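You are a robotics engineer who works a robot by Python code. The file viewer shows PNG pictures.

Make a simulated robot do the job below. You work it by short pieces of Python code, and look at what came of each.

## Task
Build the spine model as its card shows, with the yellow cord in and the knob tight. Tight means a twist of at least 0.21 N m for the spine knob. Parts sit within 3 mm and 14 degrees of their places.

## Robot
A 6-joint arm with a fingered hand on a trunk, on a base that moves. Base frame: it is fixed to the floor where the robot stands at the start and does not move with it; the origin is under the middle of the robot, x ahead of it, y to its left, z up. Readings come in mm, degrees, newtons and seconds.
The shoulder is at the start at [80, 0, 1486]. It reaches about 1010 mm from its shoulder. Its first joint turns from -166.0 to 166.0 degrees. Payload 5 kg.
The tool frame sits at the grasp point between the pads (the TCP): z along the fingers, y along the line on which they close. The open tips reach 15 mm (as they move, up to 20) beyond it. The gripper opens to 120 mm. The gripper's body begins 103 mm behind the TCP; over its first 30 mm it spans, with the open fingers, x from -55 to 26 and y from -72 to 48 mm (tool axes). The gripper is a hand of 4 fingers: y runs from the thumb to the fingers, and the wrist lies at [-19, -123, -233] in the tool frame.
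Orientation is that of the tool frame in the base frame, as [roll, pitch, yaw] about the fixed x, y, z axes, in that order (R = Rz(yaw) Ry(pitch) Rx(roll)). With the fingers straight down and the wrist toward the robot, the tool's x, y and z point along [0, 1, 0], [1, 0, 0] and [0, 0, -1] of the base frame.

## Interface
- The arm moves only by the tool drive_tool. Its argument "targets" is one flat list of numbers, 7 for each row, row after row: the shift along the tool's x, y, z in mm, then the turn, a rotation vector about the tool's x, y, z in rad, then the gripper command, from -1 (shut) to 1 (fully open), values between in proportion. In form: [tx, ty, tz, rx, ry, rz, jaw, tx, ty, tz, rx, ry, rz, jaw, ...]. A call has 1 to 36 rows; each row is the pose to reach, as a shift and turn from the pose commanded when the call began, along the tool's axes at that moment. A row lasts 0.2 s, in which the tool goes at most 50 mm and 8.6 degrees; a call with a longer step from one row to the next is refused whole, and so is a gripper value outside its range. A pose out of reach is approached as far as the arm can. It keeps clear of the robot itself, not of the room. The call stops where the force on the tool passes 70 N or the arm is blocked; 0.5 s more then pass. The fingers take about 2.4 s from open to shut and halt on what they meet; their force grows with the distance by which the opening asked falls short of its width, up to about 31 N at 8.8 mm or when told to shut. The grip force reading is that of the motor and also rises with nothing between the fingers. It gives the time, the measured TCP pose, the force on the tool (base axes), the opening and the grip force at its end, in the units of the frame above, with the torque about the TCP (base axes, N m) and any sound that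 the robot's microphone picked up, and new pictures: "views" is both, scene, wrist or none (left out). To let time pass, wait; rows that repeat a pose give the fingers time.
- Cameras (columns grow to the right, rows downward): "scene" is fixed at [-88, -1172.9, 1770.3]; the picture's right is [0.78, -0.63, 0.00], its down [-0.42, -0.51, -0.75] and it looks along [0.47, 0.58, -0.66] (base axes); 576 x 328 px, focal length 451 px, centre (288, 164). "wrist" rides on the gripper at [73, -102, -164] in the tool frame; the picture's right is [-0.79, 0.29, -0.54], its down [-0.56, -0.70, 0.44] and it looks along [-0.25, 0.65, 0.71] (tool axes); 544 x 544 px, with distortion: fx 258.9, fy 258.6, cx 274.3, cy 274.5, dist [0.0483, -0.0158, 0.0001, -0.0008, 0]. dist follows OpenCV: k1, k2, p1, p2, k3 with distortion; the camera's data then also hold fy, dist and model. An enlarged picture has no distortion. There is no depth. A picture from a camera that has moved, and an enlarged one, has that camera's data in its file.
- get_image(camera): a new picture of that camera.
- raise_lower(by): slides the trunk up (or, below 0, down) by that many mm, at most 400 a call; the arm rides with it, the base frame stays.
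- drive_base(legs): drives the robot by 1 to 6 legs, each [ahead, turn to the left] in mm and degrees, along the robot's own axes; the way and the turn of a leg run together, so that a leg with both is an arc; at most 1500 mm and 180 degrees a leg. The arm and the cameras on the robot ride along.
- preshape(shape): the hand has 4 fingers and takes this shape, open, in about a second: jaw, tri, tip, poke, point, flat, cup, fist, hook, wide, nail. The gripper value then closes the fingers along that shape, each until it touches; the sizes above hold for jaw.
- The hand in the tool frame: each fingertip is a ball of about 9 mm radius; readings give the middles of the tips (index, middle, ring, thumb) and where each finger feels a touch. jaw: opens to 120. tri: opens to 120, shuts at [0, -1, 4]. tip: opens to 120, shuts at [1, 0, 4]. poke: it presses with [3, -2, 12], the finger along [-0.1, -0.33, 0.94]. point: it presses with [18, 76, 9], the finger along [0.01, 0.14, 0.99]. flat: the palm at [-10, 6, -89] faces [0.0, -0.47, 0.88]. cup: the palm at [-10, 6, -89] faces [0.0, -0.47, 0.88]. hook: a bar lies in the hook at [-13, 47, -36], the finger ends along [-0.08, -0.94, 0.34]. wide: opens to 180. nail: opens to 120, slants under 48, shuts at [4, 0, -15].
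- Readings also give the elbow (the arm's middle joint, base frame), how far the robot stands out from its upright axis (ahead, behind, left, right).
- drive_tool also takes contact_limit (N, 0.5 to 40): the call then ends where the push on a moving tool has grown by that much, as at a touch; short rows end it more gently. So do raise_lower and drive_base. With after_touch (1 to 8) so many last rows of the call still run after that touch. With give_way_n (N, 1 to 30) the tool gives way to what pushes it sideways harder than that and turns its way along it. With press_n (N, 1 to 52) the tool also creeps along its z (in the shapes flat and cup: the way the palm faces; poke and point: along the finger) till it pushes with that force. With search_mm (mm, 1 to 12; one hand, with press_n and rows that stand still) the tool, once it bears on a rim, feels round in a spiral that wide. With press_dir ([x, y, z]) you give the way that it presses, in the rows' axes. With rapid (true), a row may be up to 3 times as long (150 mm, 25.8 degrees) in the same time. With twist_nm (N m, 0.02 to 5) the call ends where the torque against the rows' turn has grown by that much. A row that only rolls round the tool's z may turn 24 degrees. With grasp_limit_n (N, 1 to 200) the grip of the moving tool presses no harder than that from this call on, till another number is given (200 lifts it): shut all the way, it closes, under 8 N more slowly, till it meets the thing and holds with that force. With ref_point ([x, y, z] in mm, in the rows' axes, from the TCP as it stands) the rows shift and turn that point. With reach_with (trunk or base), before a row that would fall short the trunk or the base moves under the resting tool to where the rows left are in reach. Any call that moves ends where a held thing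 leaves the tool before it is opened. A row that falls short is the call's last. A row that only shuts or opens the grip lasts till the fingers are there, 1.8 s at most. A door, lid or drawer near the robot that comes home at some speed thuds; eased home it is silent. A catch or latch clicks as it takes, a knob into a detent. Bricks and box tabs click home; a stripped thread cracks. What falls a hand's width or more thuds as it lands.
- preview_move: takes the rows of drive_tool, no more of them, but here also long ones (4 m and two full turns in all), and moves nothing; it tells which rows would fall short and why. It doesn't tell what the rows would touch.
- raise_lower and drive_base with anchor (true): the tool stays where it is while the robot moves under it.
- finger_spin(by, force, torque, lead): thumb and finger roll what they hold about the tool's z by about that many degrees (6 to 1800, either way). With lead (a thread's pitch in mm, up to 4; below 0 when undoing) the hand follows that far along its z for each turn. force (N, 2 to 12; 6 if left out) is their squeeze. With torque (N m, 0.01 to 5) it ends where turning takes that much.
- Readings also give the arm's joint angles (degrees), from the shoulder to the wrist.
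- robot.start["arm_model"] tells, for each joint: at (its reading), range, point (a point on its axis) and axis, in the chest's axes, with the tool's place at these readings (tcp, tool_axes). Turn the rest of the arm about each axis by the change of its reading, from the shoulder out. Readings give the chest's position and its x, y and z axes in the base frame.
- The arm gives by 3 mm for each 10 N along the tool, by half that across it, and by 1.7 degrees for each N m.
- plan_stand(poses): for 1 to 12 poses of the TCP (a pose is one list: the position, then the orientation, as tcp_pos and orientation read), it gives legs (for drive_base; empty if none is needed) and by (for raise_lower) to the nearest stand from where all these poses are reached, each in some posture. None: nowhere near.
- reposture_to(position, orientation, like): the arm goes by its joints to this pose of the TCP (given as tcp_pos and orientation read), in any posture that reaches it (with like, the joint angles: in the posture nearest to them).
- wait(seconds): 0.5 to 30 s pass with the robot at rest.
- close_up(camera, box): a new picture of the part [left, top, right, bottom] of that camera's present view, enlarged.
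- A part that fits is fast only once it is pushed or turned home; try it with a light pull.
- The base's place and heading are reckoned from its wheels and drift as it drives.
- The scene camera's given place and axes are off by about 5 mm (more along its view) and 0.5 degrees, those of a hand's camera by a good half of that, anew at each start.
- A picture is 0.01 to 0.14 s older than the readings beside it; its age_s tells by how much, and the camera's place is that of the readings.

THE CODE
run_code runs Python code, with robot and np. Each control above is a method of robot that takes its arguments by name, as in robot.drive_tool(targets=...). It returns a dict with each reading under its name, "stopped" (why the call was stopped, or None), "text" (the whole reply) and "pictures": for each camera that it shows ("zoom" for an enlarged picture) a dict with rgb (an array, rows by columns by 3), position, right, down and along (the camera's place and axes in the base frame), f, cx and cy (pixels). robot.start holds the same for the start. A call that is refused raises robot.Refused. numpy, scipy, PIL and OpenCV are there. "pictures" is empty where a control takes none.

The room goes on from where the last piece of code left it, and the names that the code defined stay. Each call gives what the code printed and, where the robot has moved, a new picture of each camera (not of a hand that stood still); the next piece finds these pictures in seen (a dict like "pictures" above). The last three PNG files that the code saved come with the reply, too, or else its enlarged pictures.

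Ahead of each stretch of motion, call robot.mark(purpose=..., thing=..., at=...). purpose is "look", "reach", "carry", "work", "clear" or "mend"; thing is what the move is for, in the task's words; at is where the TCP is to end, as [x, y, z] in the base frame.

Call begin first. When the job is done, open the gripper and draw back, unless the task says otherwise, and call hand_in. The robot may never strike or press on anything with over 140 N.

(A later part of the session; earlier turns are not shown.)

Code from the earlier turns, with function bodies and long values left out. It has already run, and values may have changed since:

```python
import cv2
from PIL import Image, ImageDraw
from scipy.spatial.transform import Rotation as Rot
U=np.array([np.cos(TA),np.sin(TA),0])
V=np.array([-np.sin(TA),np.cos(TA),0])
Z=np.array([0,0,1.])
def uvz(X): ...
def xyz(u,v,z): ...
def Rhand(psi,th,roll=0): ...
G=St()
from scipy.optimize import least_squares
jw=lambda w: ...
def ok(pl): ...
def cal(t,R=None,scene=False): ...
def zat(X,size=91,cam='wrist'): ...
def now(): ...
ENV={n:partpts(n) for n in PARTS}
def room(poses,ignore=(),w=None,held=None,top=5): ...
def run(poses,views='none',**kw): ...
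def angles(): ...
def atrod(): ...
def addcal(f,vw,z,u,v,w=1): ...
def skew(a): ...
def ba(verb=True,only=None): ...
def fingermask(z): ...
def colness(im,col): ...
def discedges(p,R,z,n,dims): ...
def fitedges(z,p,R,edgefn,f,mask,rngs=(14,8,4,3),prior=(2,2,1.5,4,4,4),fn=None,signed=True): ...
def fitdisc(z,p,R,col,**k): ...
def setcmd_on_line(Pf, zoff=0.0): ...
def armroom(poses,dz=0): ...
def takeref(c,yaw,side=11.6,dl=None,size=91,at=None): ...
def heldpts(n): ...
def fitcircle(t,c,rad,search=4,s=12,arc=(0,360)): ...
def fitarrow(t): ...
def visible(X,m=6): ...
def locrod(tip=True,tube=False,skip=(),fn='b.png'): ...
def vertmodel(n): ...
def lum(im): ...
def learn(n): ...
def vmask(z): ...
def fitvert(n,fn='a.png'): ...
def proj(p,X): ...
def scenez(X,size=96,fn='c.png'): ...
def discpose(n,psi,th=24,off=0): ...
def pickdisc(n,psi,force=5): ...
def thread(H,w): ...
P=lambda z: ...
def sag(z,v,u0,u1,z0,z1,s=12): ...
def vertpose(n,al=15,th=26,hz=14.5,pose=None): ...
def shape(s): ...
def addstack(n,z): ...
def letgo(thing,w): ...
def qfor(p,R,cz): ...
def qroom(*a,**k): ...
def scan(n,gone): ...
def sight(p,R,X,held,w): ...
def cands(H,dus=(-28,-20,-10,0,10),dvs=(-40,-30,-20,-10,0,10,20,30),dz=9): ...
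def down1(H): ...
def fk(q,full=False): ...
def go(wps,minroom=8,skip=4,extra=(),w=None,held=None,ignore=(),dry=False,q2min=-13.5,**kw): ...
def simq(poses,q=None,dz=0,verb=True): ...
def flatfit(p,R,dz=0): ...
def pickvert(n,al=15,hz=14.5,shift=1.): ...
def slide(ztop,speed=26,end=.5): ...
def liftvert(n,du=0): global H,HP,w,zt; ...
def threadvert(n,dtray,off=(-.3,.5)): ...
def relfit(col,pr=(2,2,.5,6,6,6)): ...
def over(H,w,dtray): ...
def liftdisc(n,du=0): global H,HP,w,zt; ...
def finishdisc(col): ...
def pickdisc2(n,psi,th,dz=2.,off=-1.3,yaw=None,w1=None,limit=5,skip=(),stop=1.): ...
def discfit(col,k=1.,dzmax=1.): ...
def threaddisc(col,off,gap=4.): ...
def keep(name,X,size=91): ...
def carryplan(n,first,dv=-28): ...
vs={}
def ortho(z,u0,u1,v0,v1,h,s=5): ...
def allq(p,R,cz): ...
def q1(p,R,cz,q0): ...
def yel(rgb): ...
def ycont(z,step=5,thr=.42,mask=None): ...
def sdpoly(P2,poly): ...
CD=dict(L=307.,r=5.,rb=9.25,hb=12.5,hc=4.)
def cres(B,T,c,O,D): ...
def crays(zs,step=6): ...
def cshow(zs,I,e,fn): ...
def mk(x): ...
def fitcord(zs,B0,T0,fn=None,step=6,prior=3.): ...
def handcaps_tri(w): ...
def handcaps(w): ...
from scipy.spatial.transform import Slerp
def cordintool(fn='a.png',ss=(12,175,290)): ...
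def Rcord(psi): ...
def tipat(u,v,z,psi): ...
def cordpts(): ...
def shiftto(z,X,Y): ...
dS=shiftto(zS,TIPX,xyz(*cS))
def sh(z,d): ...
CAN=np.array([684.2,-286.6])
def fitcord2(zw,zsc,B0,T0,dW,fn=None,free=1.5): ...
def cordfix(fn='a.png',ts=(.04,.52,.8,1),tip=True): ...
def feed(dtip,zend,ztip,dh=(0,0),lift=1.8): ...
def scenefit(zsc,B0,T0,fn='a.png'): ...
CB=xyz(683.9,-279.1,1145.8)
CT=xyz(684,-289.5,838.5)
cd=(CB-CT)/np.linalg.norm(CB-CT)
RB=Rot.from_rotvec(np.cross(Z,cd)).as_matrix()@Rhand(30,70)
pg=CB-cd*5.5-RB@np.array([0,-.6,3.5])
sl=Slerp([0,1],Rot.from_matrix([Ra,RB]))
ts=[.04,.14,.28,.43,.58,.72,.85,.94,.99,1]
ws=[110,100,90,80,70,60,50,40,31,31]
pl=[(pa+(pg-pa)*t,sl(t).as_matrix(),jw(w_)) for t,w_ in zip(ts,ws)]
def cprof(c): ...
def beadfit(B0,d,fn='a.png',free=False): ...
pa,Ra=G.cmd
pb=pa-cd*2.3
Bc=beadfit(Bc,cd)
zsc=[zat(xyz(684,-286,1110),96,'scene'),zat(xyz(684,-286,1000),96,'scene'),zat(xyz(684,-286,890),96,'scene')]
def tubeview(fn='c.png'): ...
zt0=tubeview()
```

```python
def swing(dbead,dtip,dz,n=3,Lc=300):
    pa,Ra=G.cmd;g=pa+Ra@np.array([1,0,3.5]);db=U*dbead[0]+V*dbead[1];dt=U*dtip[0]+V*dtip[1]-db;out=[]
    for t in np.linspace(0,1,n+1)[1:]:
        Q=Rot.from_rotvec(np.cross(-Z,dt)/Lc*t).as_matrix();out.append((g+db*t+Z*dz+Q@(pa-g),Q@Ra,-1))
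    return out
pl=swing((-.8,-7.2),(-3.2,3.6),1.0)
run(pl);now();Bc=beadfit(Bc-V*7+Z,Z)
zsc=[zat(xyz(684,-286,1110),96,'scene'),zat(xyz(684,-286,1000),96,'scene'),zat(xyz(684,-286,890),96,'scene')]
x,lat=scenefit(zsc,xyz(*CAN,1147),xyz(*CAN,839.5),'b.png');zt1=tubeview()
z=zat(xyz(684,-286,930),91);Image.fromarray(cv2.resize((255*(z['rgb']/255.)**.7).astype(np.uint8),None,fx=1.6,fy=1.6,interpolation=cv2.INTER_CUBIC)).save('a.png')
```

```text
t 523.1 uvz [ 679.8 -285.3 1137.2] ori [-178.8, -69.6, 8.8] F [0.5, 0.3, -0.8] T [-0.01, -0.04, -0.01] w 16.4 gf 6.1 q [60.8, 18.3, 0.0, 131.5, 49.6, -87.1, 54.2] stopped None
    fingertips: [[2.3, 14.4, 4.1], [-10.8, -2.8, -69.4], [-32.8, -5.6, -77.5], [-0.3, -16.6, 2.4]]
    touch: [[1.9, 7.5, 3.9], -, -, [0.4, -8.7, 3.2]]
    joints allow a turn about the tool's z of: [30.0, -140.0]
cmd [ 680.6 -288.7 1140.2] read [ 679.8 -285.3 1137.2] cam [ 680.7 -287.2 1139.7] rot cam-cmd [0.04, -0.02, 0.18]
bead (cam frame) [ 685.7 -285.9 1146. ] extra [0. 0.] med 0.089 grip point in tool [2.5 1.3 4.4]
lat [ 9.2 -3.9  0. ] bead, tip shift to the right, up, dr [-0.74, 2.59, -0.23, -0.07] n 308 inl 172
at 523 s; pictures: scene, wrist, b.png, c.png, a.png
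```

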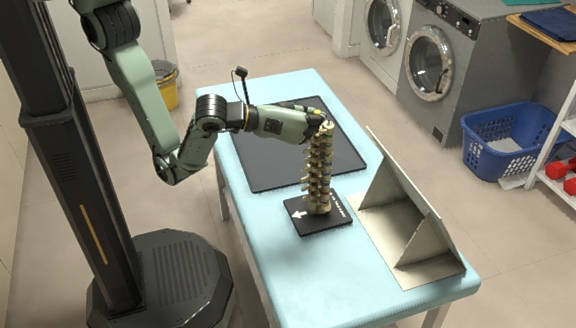

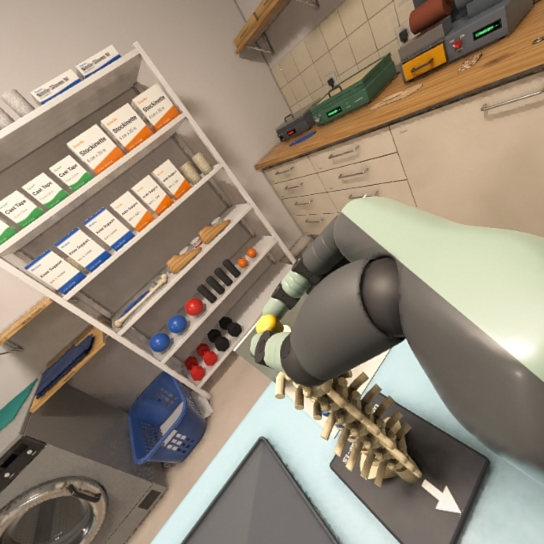

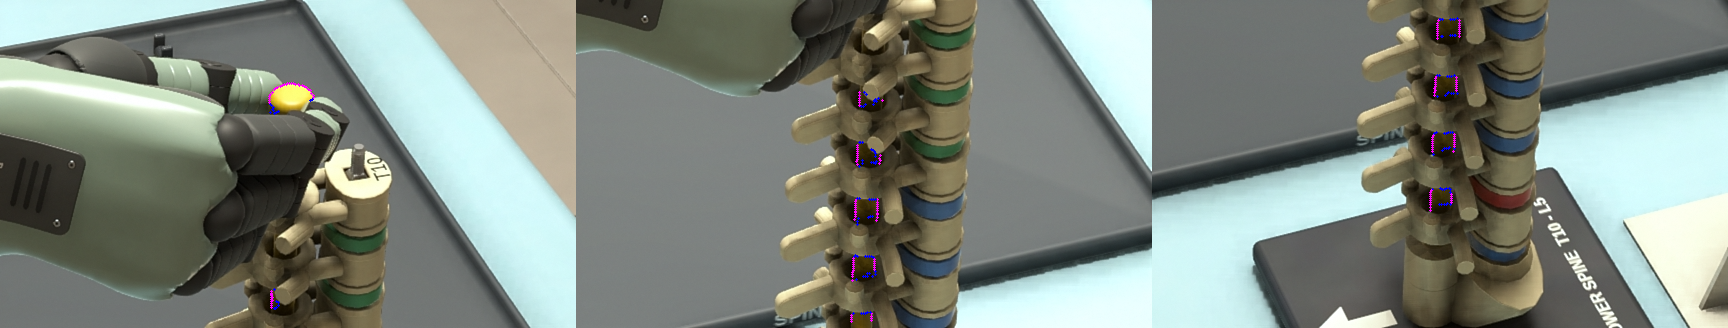

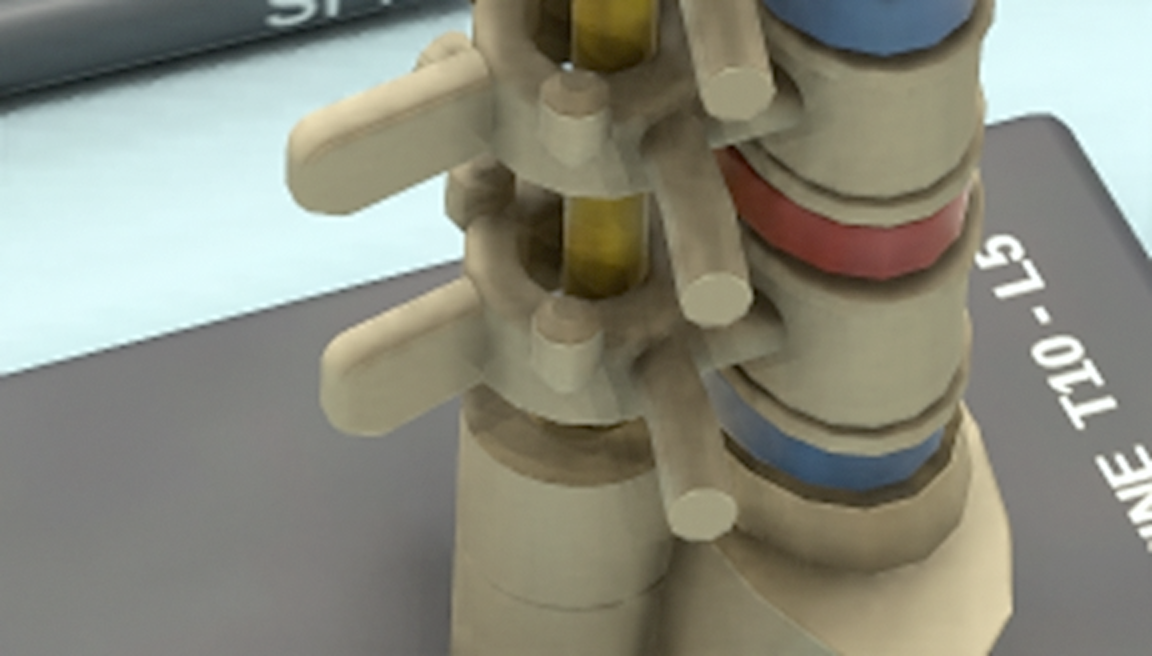

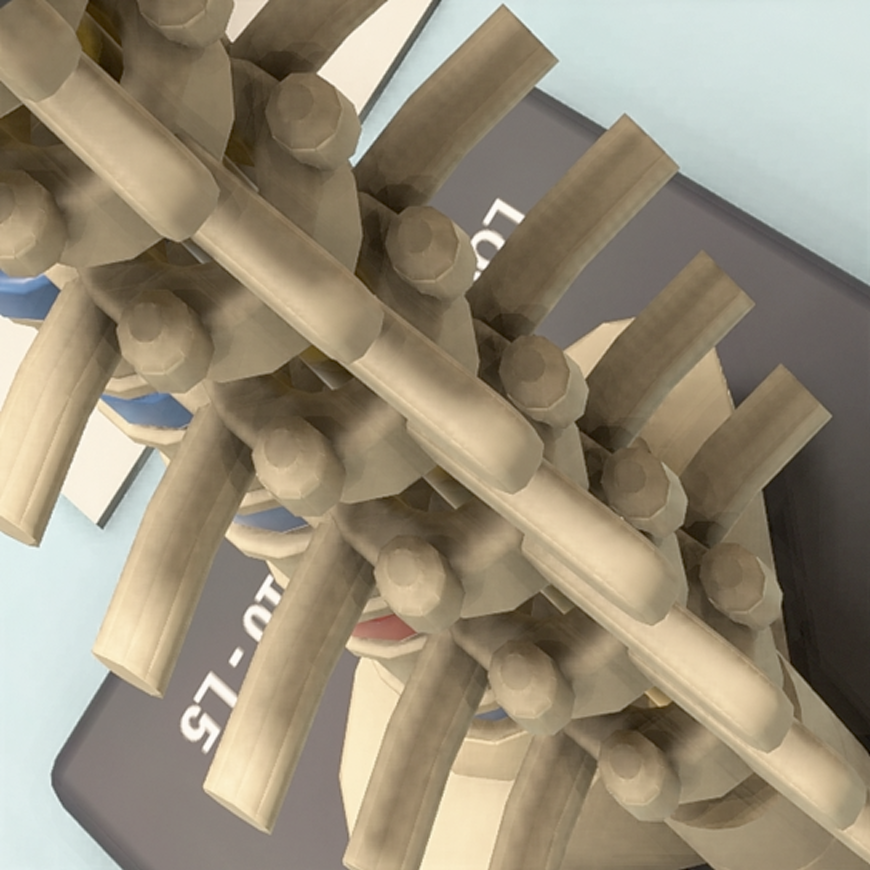

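```python
pl=swing((0,0),(-3.8,3.6),0.,n=2)
run(pl);now()
def lowlook():
    zsc=[zat(xyz(684,-286,1110),96,'scene'),zat(xyz(684,-286,1000),96,'scene'),zat(xyz(684,-286,890),96,'scene')]
    x,lat=scenefit(zsc,xyz(*CAN,1147),xyz(*CAN,839.5),'b.png');return tubeview()
zt2=lowlook()
```

```text
t 523.7 uvz [ 679.7 -285.6 1137.7] ori [-176.1, -69.5, 6.2] F [-0.5, -0.5, -0.3] T [0.02, 0.01, 0.02] w 16.4 gf 5.7 q [60.8, 18.9, 0.0, 131.4, 49.5, -88.1, 55.2] stopped None
    fingertips: [[2.3, 14.4, 4.1], [-10.8, -2.8, -69.4], [-32.8, -5.6, -77.5], [-0.3, -16.6, 2.4]]
    touch: [[1.8, 8.2, 4.0], -, -, [0.3, -9.6, 3.0]]
    joints allow a turn about the tool's z of: [30.0, -140.0]
cmd [ 680.6 -288.7 1140.3] read [ 679.7 -285.6 1137.7] cam [ 681.6 -288.4 1139.8] rot cam-cmd [0.13, -0.12, 0.13]
lat [ 9.2 -3.9  0. ] bead, tip shift to the right, up, dr [-0.74, 1.57, 0.05, -0.05] n 366 inl 204
at 527 s; pictures: scene, wrist, b.png, c.png
```

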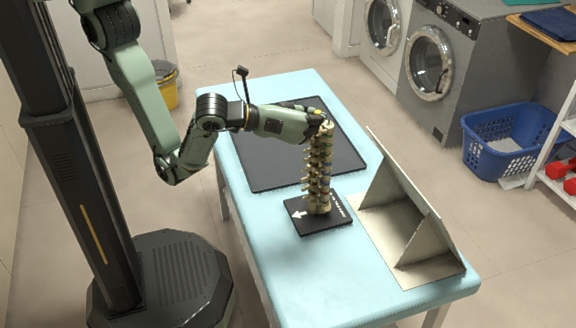

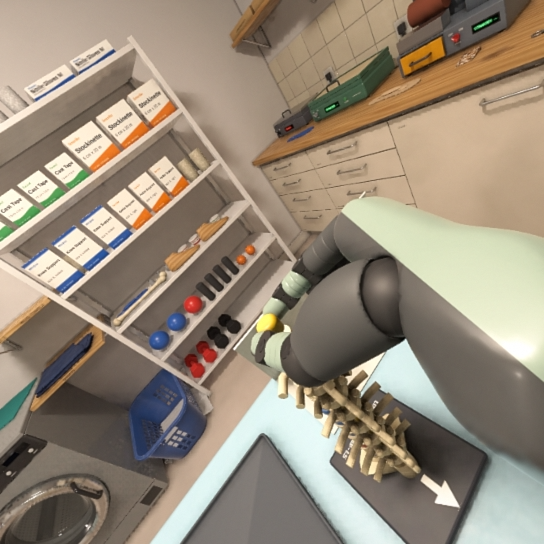

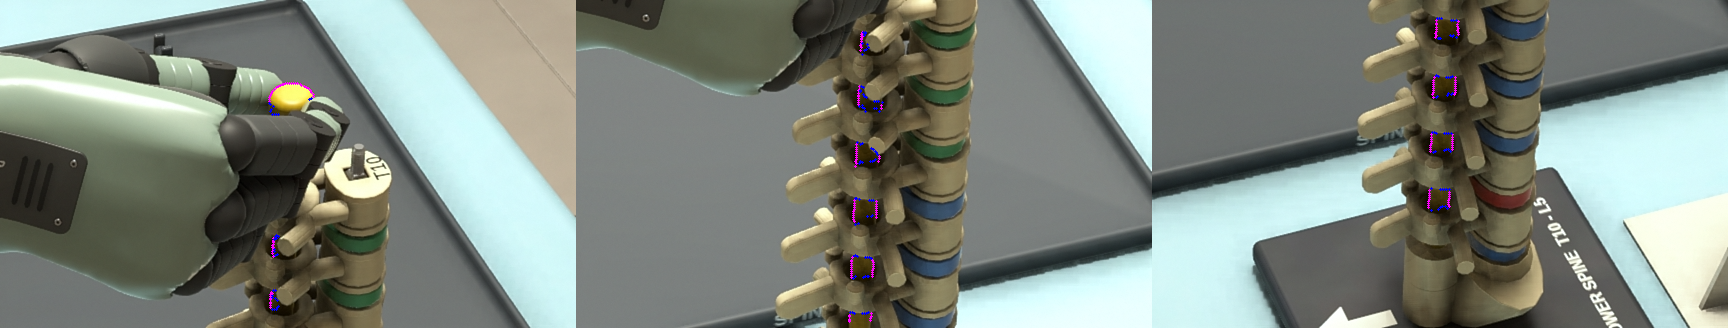

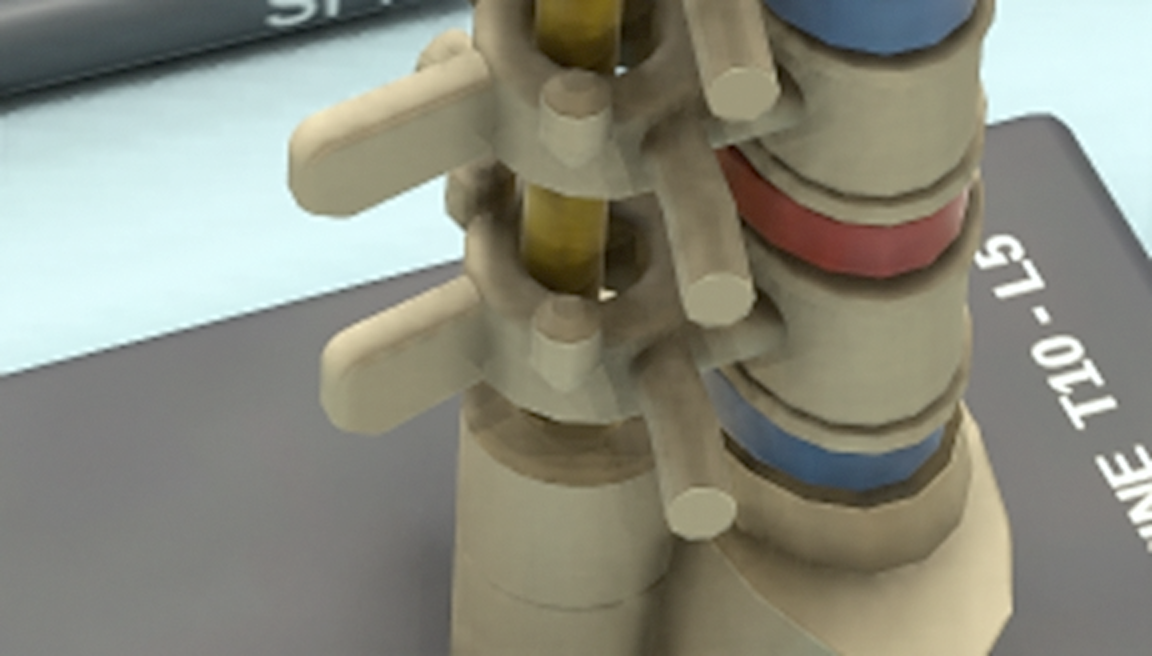

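```python
zs3=[sh(zat(xyz(684,-286,850),48,'scene'),dS) for i in range(2)]
zt3=lowlook()
def pair(zl,fn='a.png'):
    Image.fromarray(np.hstack([cv2.resize((255*(z['rgb'][30:290,180:400]/255.)**.7).astype(np.uint8),None,fx=2,fy=2,interpolation=cv2.INTER_CUBIC) for z in zl])).save(fn)
pair([zt1,zt2,zs3[0],zt3])
```

```text
lat [ 9.2 -3.9  0. ] bead, tip shift to the right, up, dr [-0.04, -2.8, -0.37, -0.02] n 355 inl 192
at 530 s; pictures: b.png, c.png, a.png
```

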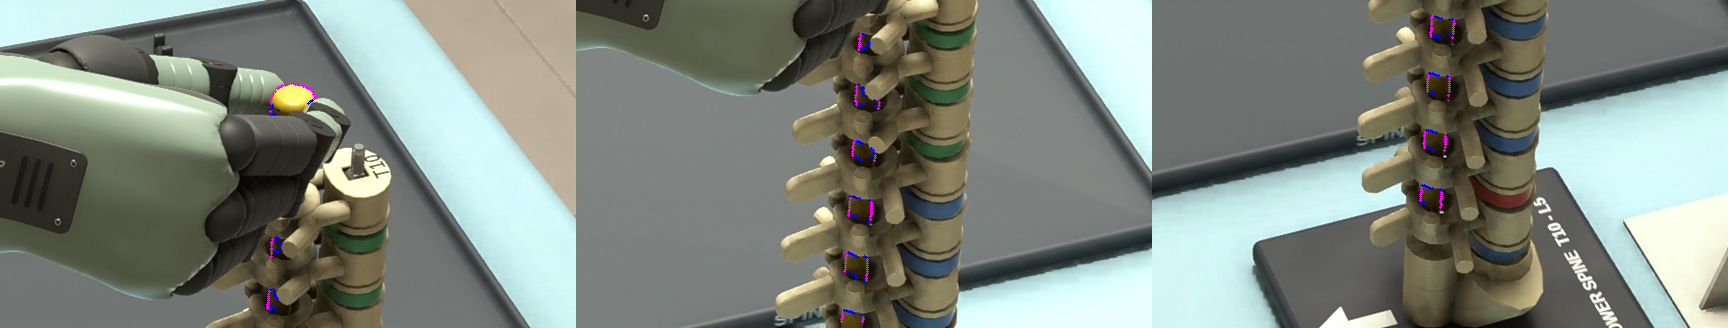

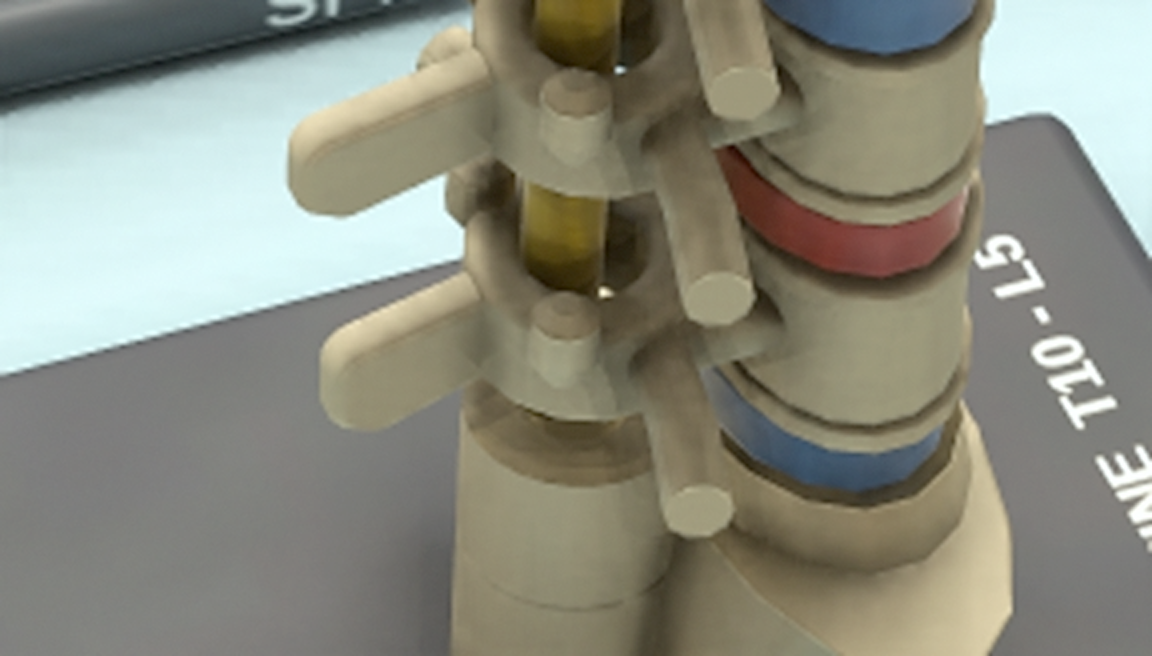

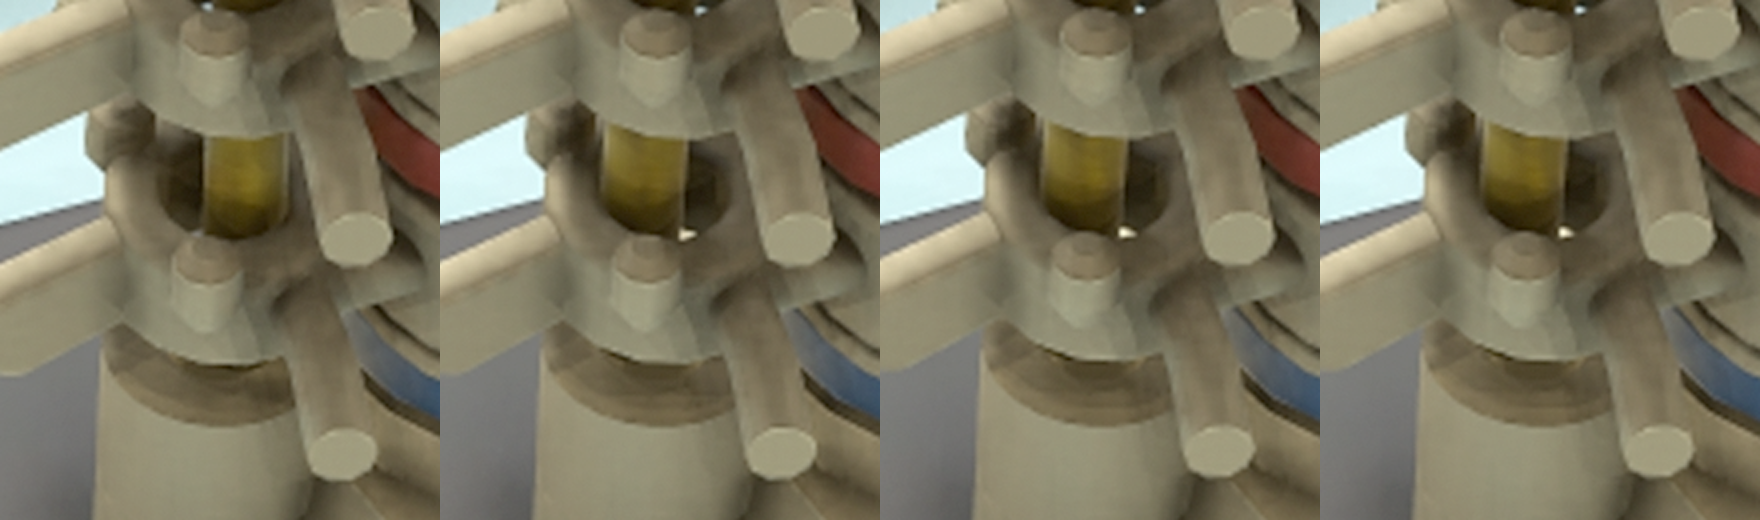

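```python
im=vs['card']['full']['rgb'];Image.fromarray(cv2.resize(im,None,fx=2.4,fy=2.4,interpolation=cv2.INTER_CUBIC)).save('a.png')
ims=[]
for n in('t78','t138','afterdrive'):
    z=cal(vs[n]['full'],vs[n]['R']);uv=proj(z,xyz(695,-286,830))[0].astype(int);x0,y0=np.clip(uv-30,0,484)
    ims.append(cv2.resize(z['rgb'][y0:y0+60,x0:x0+60],None,fx=8,fy=8,interpolation=cv2.INTER_CUBIC))
Image.fromarray(np.hstack(ims)).save('b.png')
import os;print([f for f in os.listdir('.') if f.endswith('png')])
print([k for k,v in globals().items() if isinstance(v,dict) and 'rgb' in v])
```

```text
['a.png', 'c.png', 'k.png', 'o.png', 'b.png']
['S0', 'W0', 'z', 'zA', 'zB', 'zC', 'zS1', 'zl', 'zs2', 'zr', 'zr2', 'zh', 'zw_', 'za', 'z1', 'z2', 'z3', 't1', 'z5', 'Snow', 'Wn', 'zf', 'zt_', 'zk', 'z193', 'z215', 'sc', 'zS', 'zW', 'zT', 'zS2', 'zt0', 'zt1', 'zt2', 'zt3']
at 530 s; pictures: a.png, b.png
```

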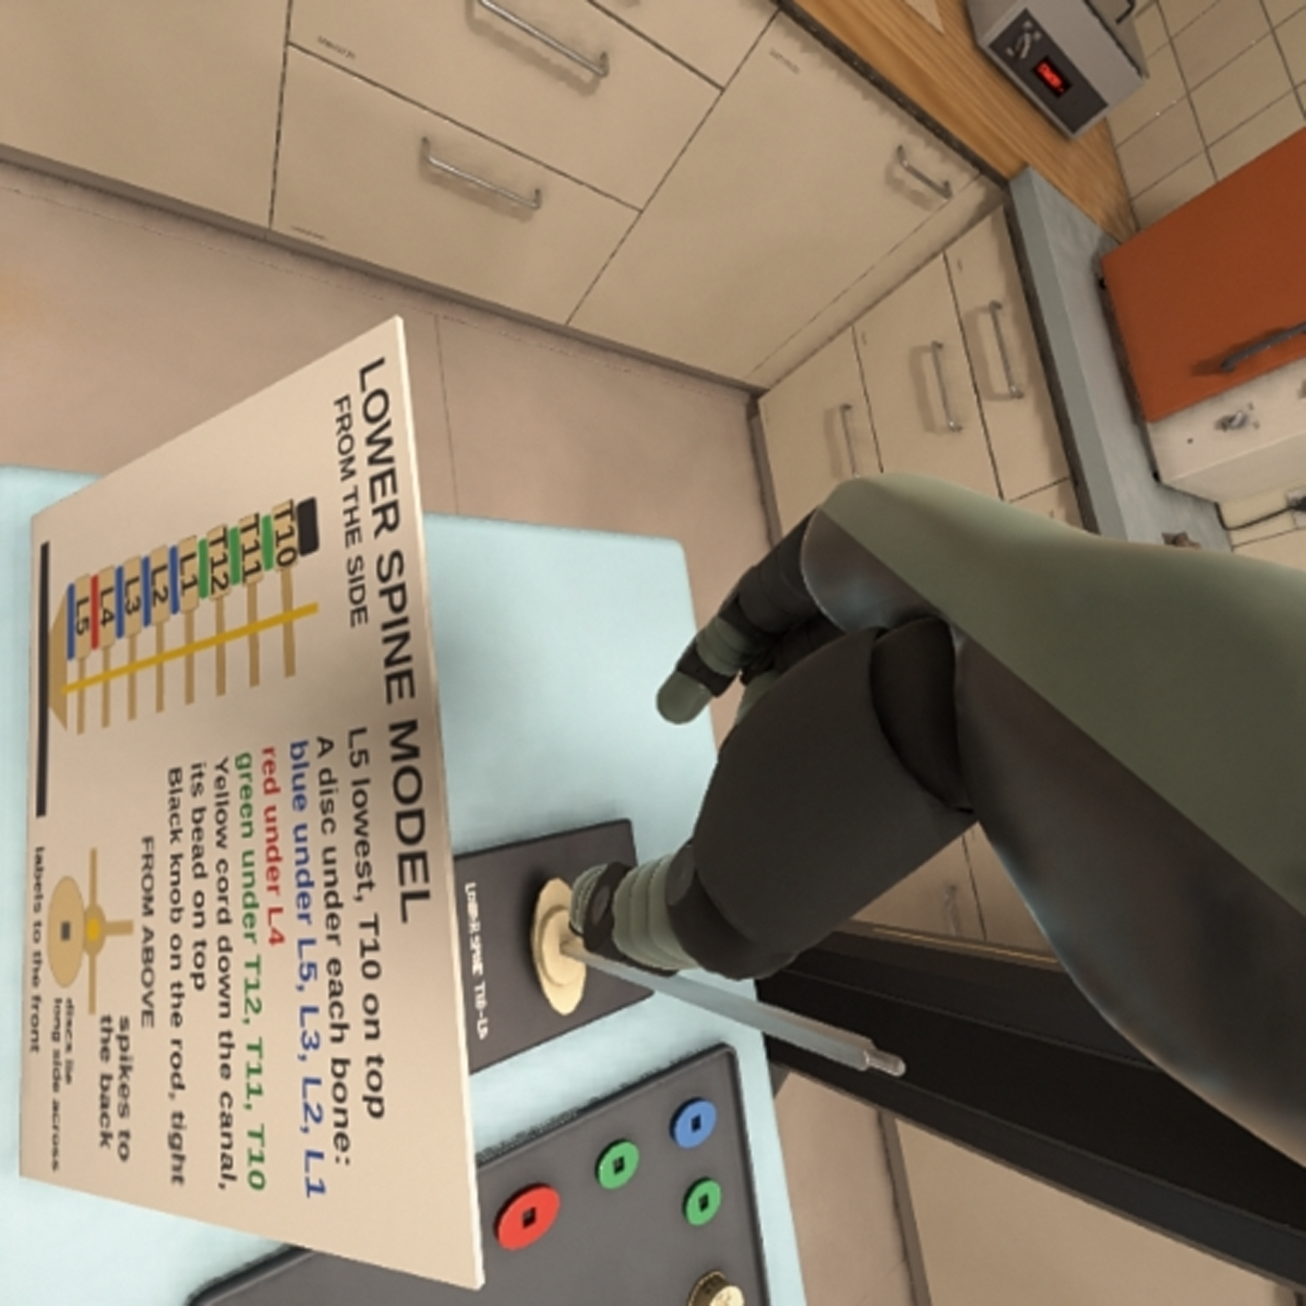

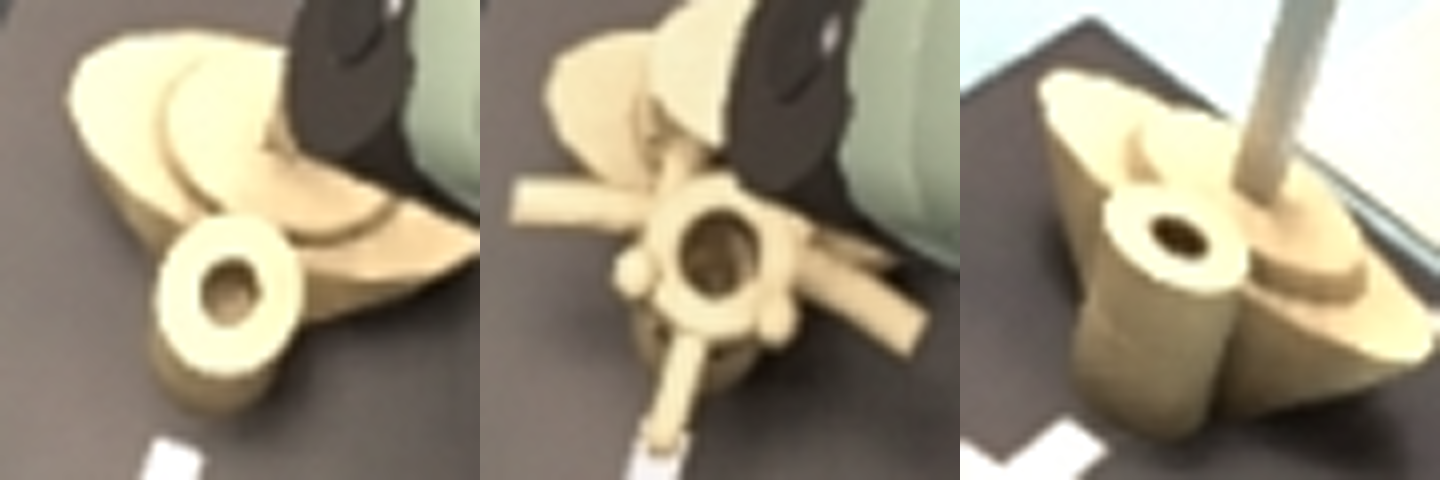

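```python
nm=[];ims=[]
for k in ['zA','zB','zC','zS1','zl','zs2','zr','zr2','zh','zw_','za','z1','z2','z3','t1','z5','zf','zt_','zk']:
    z=globals()[k]
    try: uv=proj(z,xyz(684,-286.5,838))[0]
    except Exception as e: continue
    h_,w_=z['rgb'].shape[:2];dist=np.linalg.norm(z['position']-xyz(684,-286.5,838));sc_=z['f']/dist
    if 0<uv[0]<w_ and 0<uv[1]<h_:
        r_=sc_*28;M=np.array([[200/r_,0,200-uv[0]*200/r_],[0,200/r_,200-uv[1]*200/r_]]);ims.append(cv2.warpAffine(z['rgb'],M,(400,400),flags=cv2.INTER_CUBIC));nm.append((k,round(sc_,1),uvz(z['position']).round().tolist()))
print(nm)
if ims:
    while len(ims)%4: ims.append(ims[0]*0)
    Image.fromarray(np.vstack([np.hstack(ims[i:i+4]) for i in range(0,len(ims),4)])).save('a.png')
```

```text
[('zs2', np.float64(0.7), [324.0, -1131.0, 1770.0]), ('zr2', np.float64(3.1), [921.0, -406.0, 1282.0]), ('zw_', np.float64(1.2), [921.0, -406.0, 1282.0]), ('z3', np.float64(2.1), [323.0, -1131.0, 1778.0])]
at 530 s; pictures: a.png
```

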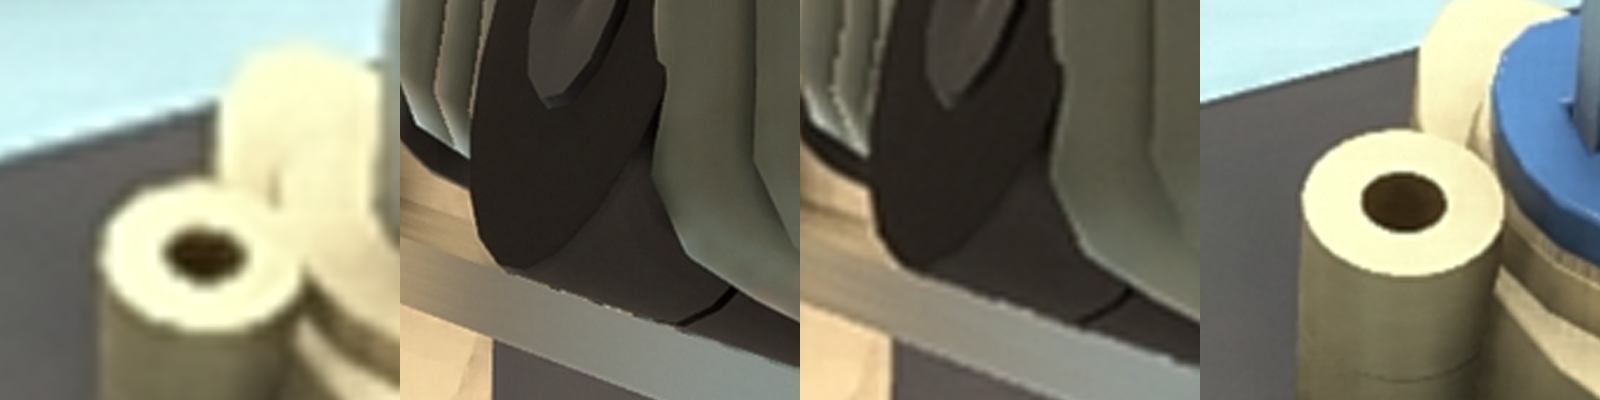

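```python
LAT=np.array([.92,-.39])
def tiplat(z):
    f=z['rgb'].astype(float);y=yel(z['rgb'][108:124]).mean(0);x0=proj(z,xyz(*CAN,882))[0][0]+(290-proj(z,xyz(*CAN,838))[0][0])
    xs=np.arange(576)+.5;m=abs(xs-x0)<38;yy=np.clip((y-np.percentile(y[m],25))/(np.percentile(y[m],80)-np.percentile(y[m],25)),0,1)*m;yy=(yy>.5)*1.
    return 1.16*((yy@xs)/yy.sum()-x0)/4.22,yy.sum()/4.22
for z in(zt0,zt1,zt2,zt3): print(np.round(tiplat(z),2),proj(z,xyz(*CAN,838))[0],proj(z,xyz(*CAN,882))[0])
```

```text
[0.7 8.5] [287.5 198.3] [294.9  68.2]
[1.3 8.1] [287.5 198.3] [294.9  68.2]
[-4.2  9. ] [287.5 198.3] [294.9  68.2]
[-4.4  8.8] [287.5 198.3] [294.9  68.2]
at 530 s; pictures: none, as the robot has not moved
```

```python
def tiplat(z):
    y=yel(z['rgb'][108:124]).mean(0);x0=proj(z,xyz(*CAN,866))[0][0]+1.2
    xs=np.arange(576)+.5;m=abs(xs-x0)<38;yy=np.clip((y-np.percentile(y[m],25))/(np.percentile(y[m],80)-np.percentile(y[m],25)),0,1)*m;yy=(yy>.5)*1.
    return 1.1*((yy@xs)/yy.sum()-x0)/4.2
print([round(tiplat(z),1) for z in(zt0,zt1,zt2,zt3)])
look=lambda:sh(zat(xyz(684,-286,850),48,'scene'),dS)
zl=[look()];e=tiplat(zl[-1]);print('now',round(e,2));went=False
for it in range(3):
    if abs(e)>1.1:
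        run(swing((0,0),-LAT*e*(1.15 if abs(e)>2.3 else .9),0,n=1))
        for k in range(4):
            zl.append(look());e0,e=e,tiplat(zl[-1]);print(' ',round(e,2))
            if abs(e)<=1.1 or (k and abs(e-e0)<.05): break
    if abs(e)<=1.1:
        pa,Ra=G.cmd;r=run([(pa-Z*h,Ra,-1) for h in(3,7,10)],contact_limit=2.5);went=True;break
zl.append(look());print(went,round(tiplat(zl[-1]),2));now();pair(zl[-4:]);scenez(xyz(690,-286,1120),96,'b.png')
```

```text
[np.float64(1.7), np.float64(2.3), np.float64(-3.0), np.float64(-3.1)]
now -3.11
t 530.0 uvz [ 681.2 -286.8 1138.4] ori [-177.4, -69.8, 7.5] F [0.4, -0.4, 0.8] T [0.02, -0.01, 0.0] w 16.1 gf 5.7 q [60.8, 18.6, 0.0, 131.3, 49.7, -87.4, 54.8] stopped None
    fingertips: [[2.4, 14.6, 4.7], [-10.8, -2.8, -69.4], [-32.8, -5.6, -77.5], [0.8, -14.7, 2.4]]
    touch: [[1.0, 8.9, 4.2], -, -, [0.6, -9.2, 2.7]]
    joints allow a turn about the tool's z of: [30.0, -140.0]
  -3.11
  -3.11
t 530.7 uvz [ 681.9 -286.6 1137.8] ori [-179.7, -70.0, 9.6] F [0.9, 0.1, 0.7] T [0.01, 0.02, -0.01] w 16.1 gf 5.7 q [60.8, 18.1, 0.0, 131.4, 49.9, -86.4, 54.0] stopped None
    fingertips: [[2.4, 14.6, 4.7], [-10.8, -2.8, -69.4], [-32.8, -5.6, -77.5], [0.8, -14.7, 2.4]]
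    touch: [[1.4, 8.9, 3.6], -, -, [-0.7, -9.7, 3.3]]
    joints allow a turn about the tool's z of: [30.0, -140.0]
  1.87
  1.87
t 531.2 uvz [ 681.7 -286.8 1137.5] ori [-178.4, -69.8, 8.4] F [0.6, 0.4, -0.3] T [-0.03, 0.03, -0.04] w 17.0 gf 5.8 q [60.8, 18.3, 0.0, 131.4, 49.7, -86.9, 54.3] stopped None
    fingertips: [[2.2, 14.1, 4.1], [-10.8, -2.8, -69.4], [-32.8, -5.6, -77.5], [-0.5, -16.0, 3.3]]
    touch: [[1.6, 8.7, 3.5], -, -, [0.1, -9.5, 3.5]]
    joints allow a turn about the tool's z of: [30.0, -140.0]
  1.35
  1.35
False 1.21
cmd [ 680.6 -288.7 1140.2] read [ 681.7 -286.8 1137.5] cam [ 682.1 -288.5 1138.6] rot cam-cmd [-0.13, 0.2, 0.18]
at 531 s; pictures: scene, wrist, a.png, b.png
```

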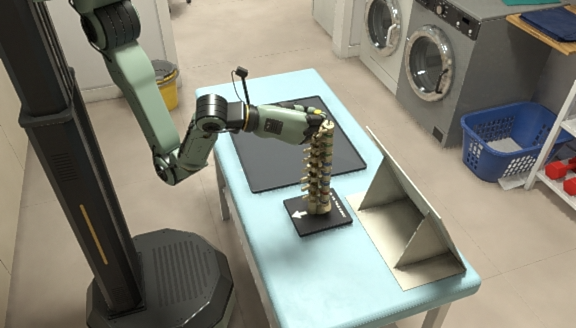

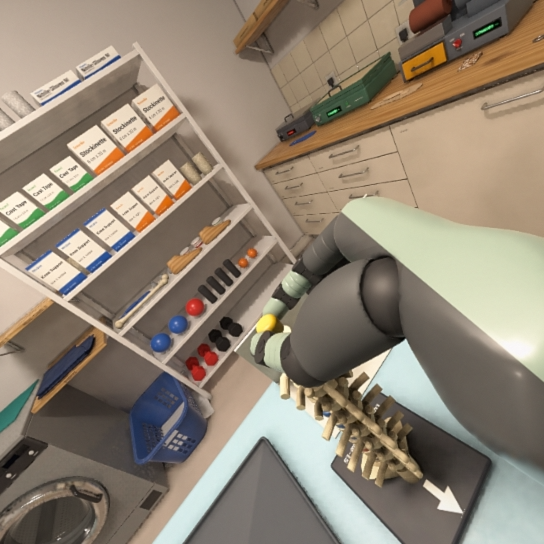

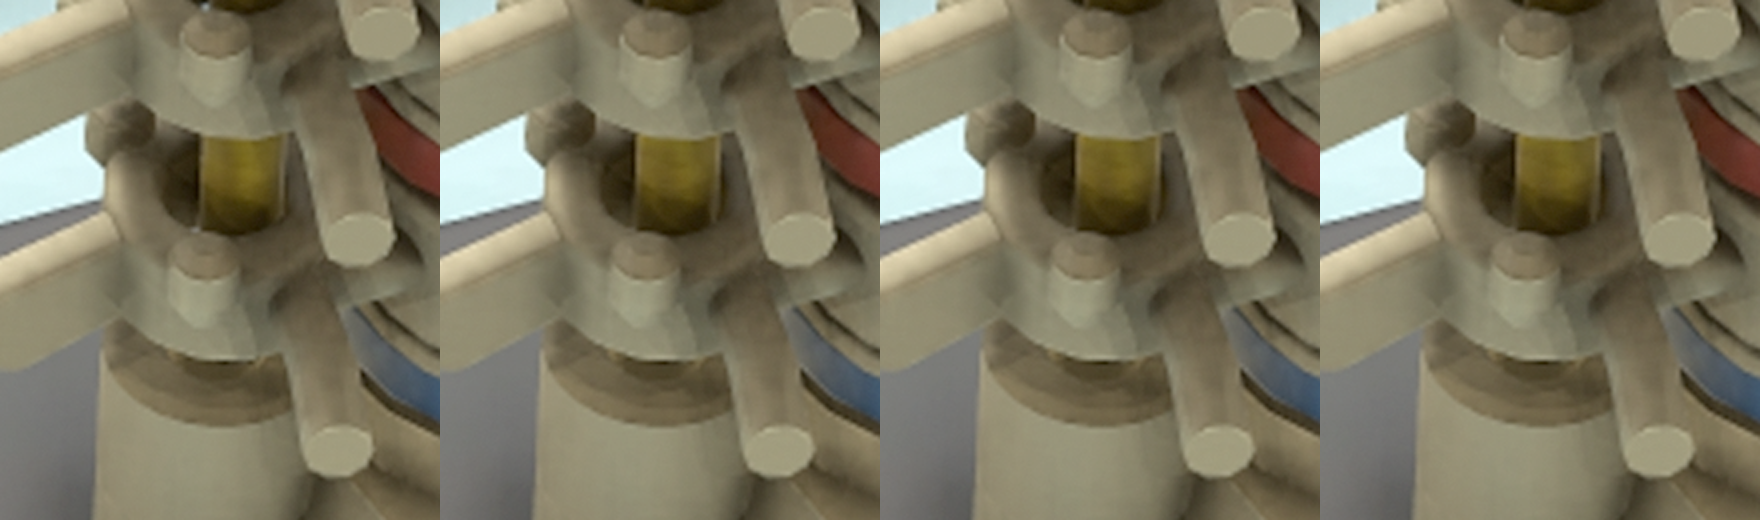

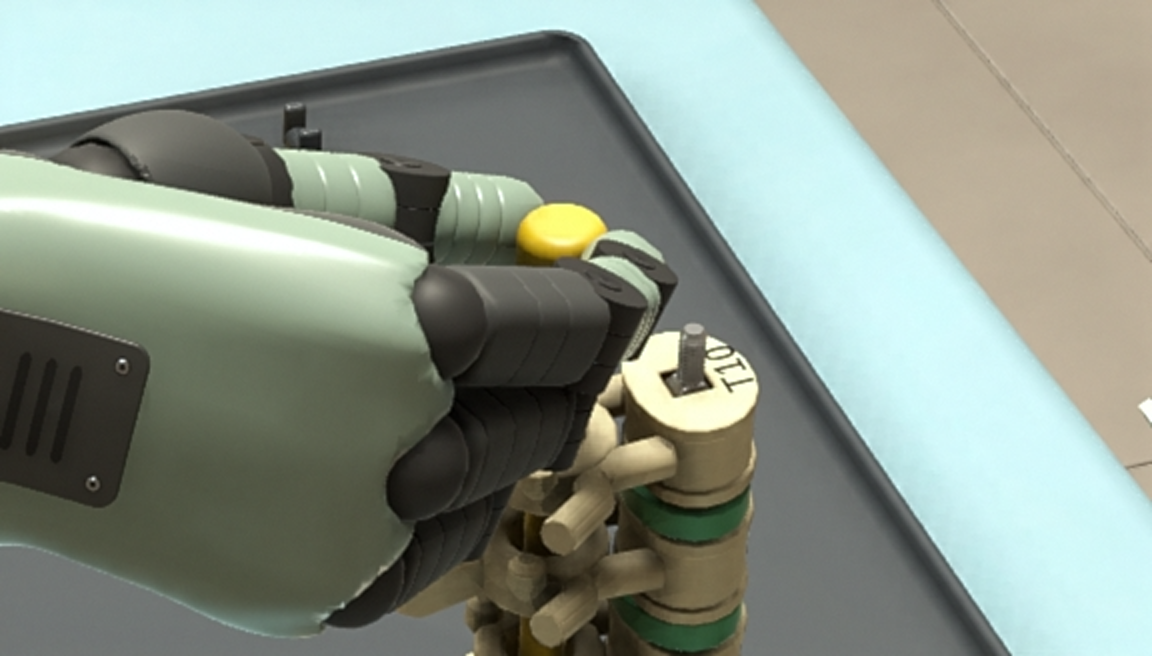

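```python
(pa,Ra,_),=swing((0,0),-LAT*.9,0,n=1)
r=run([(pa-Z*h,Ra,-1) for h in(2,6,10,14)],contact_limit=2.5)
zl.append(look());print(round(tiplat(zl[-1]),2));now();pair(zl[-2:]);scenez(xyz(690,-286,1120),96,'b.png');Bc=beadfit(G.tp+G.tR@np.array([2.5,1.3,4.4])+Z*5.5,Z,'c.png')
```

```text
t 532.5 uvz [ 680.1 -288.1 1123.4] ori [-178.4, -69.8, 8.4] F [0.2, 0.5, 0.0] T [0.01, -0.03, -0.04] w 17.0 gf 6.0 q [60.9, 16.6, 0.0, 130.6, 49.9, -85.4, 52.3] stopped None
    fingertips: [[1.5, 12.7, 5.1], [-10.8, -2.8, -69.4], [-32.8, -5.6, -77.5], [1.6, -15.3, 2.4]]
    touch: [[2.1, 8.4, 4.3], -, -, [1.2, -10.0, 2.9]]
    joints allow a turn about the tool's z of: [40.0, -140.0]
0.69
cmd [ 680.6 -288.7 1126.2] read [ 680.1 -288.1 1123.4] cam [ 681.4 -288.3 1123.9] rot cam-cmd [-0.1, 0.01, 0.09]
bead (cam frame) [ 687.1 -287.  1128.8] extra [0. 0.] med 0.233 grip point in tool [1.4 1.7 5.5]
at 532 s; pictures: scene, wrist, a.png, b.png, c.png
```

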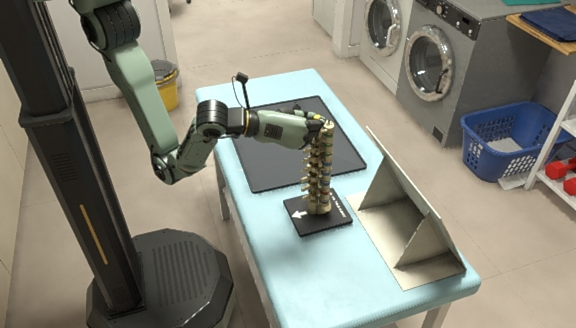

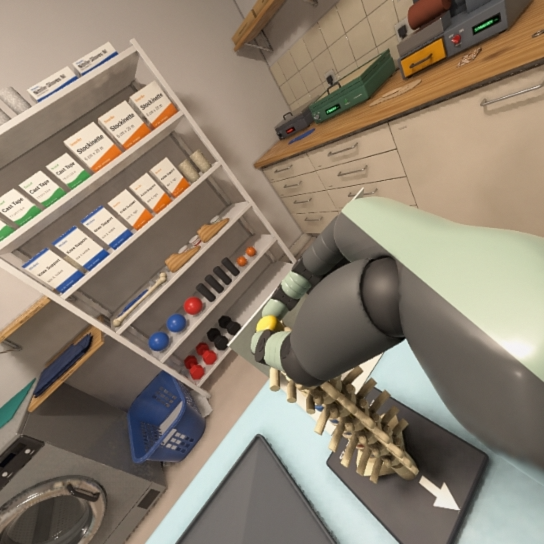

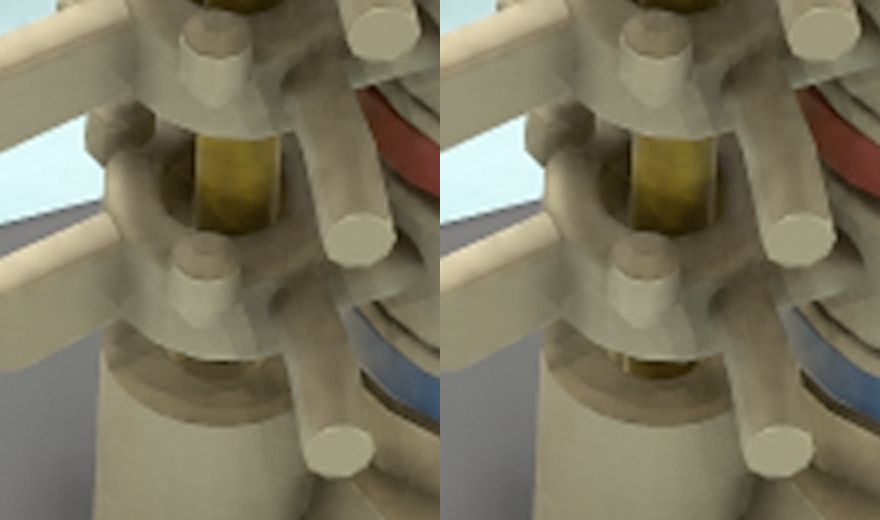

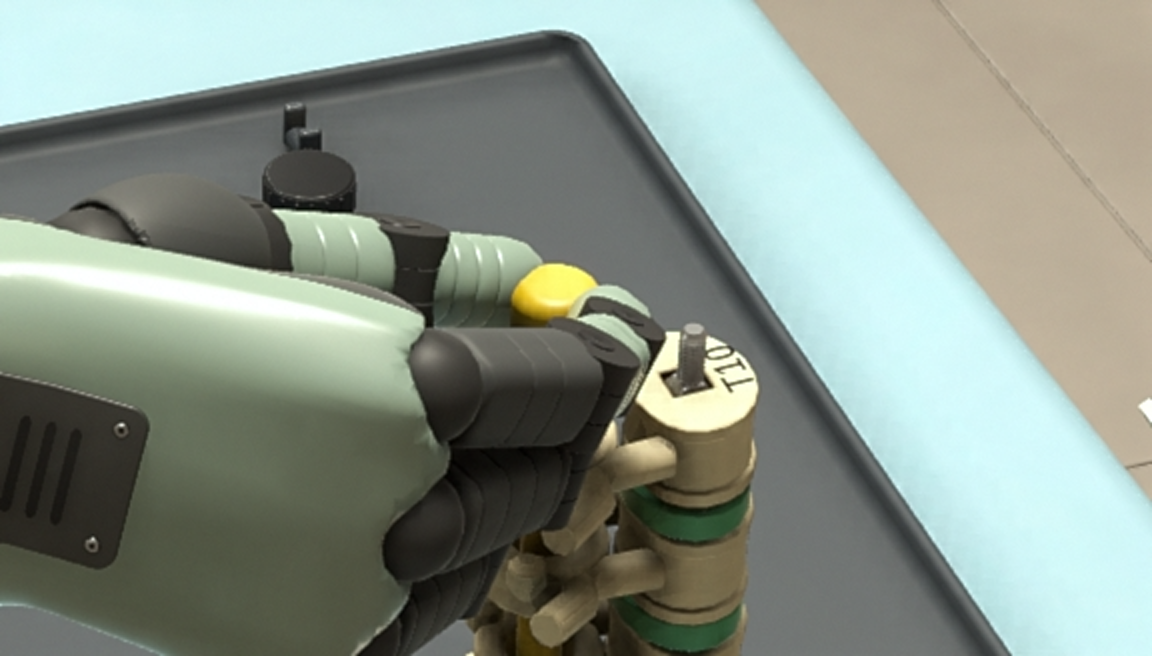

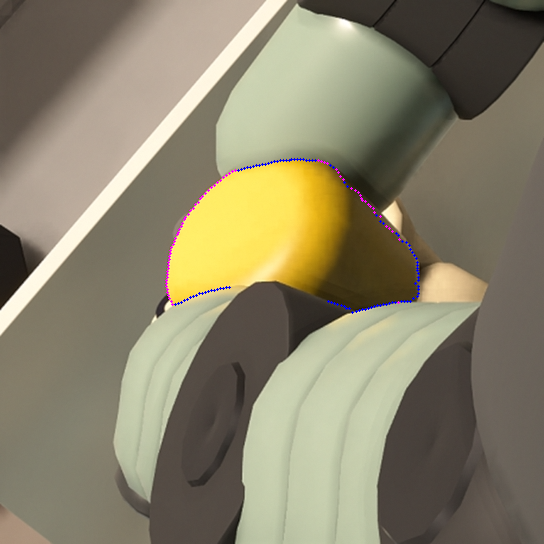

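```python
pa,Ra=G.cmd
robot.mark(purpose='carry',thing='yellow cord',at=list(pa-Z*14))
r=run([(pa-Z*h,Ra,-1) for h in(3,6,9,12,14)],contact_limit=2.5);now()
scenez(xyz(690,-286,1110),96,'b.png');Bc=beadfit(G.tp+G.tR@np.array([1.4,1.3,4.4])+Z*5.5,Z,'c.png')
```

```text
t 533.9 uvz [ 679.3 -286.9 1117.2] ori [-178.4, -69.8, 8.4] F [0.4, 0.5, 1.4] T [0.02, -0.01, -0.01] w 13.6 gf 6.2 q [60.9, 15.6, 0.0, 130.2, 50.0, -84.6, 51.3] stopped stopped in row 5: the force on the tool changed by as much as was asked; the commanded pose now lies on the row's line, as far along as the tool got
    fingertips: [[1.5, 12.7, 5.1], [-10.8, -2.8, -69.4], [-32.8, -5.6, -77.5], [1.8, -13.8, 3.2]]
    touch: [[2.2, 9.2, 4.6], -, -, [1.4, -8.6, 3.7]]
    joints allow a turn about the tool's z of: [40.0, -140.0]
    stopped in row 5: the force on the tool changed by as much as was asked; the commanded pose now lies on the row's line, as far along as the tool got
cmd [ 679.3 -286.9 1117.2] read [ 679.3 -286.9 1117.2] cam [ 679.4 -288.1 1117.6] rot cam-cmd [-0.08, 0.09, 0.22]
bead (cam frame) [ 686.6 -286.9 1122.8] extra [0. 0.] med 0.148 grip point in tool [2.1 2.6 6.5]
at 534 s; pictures: scene, wrist, b.png, c.png
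```

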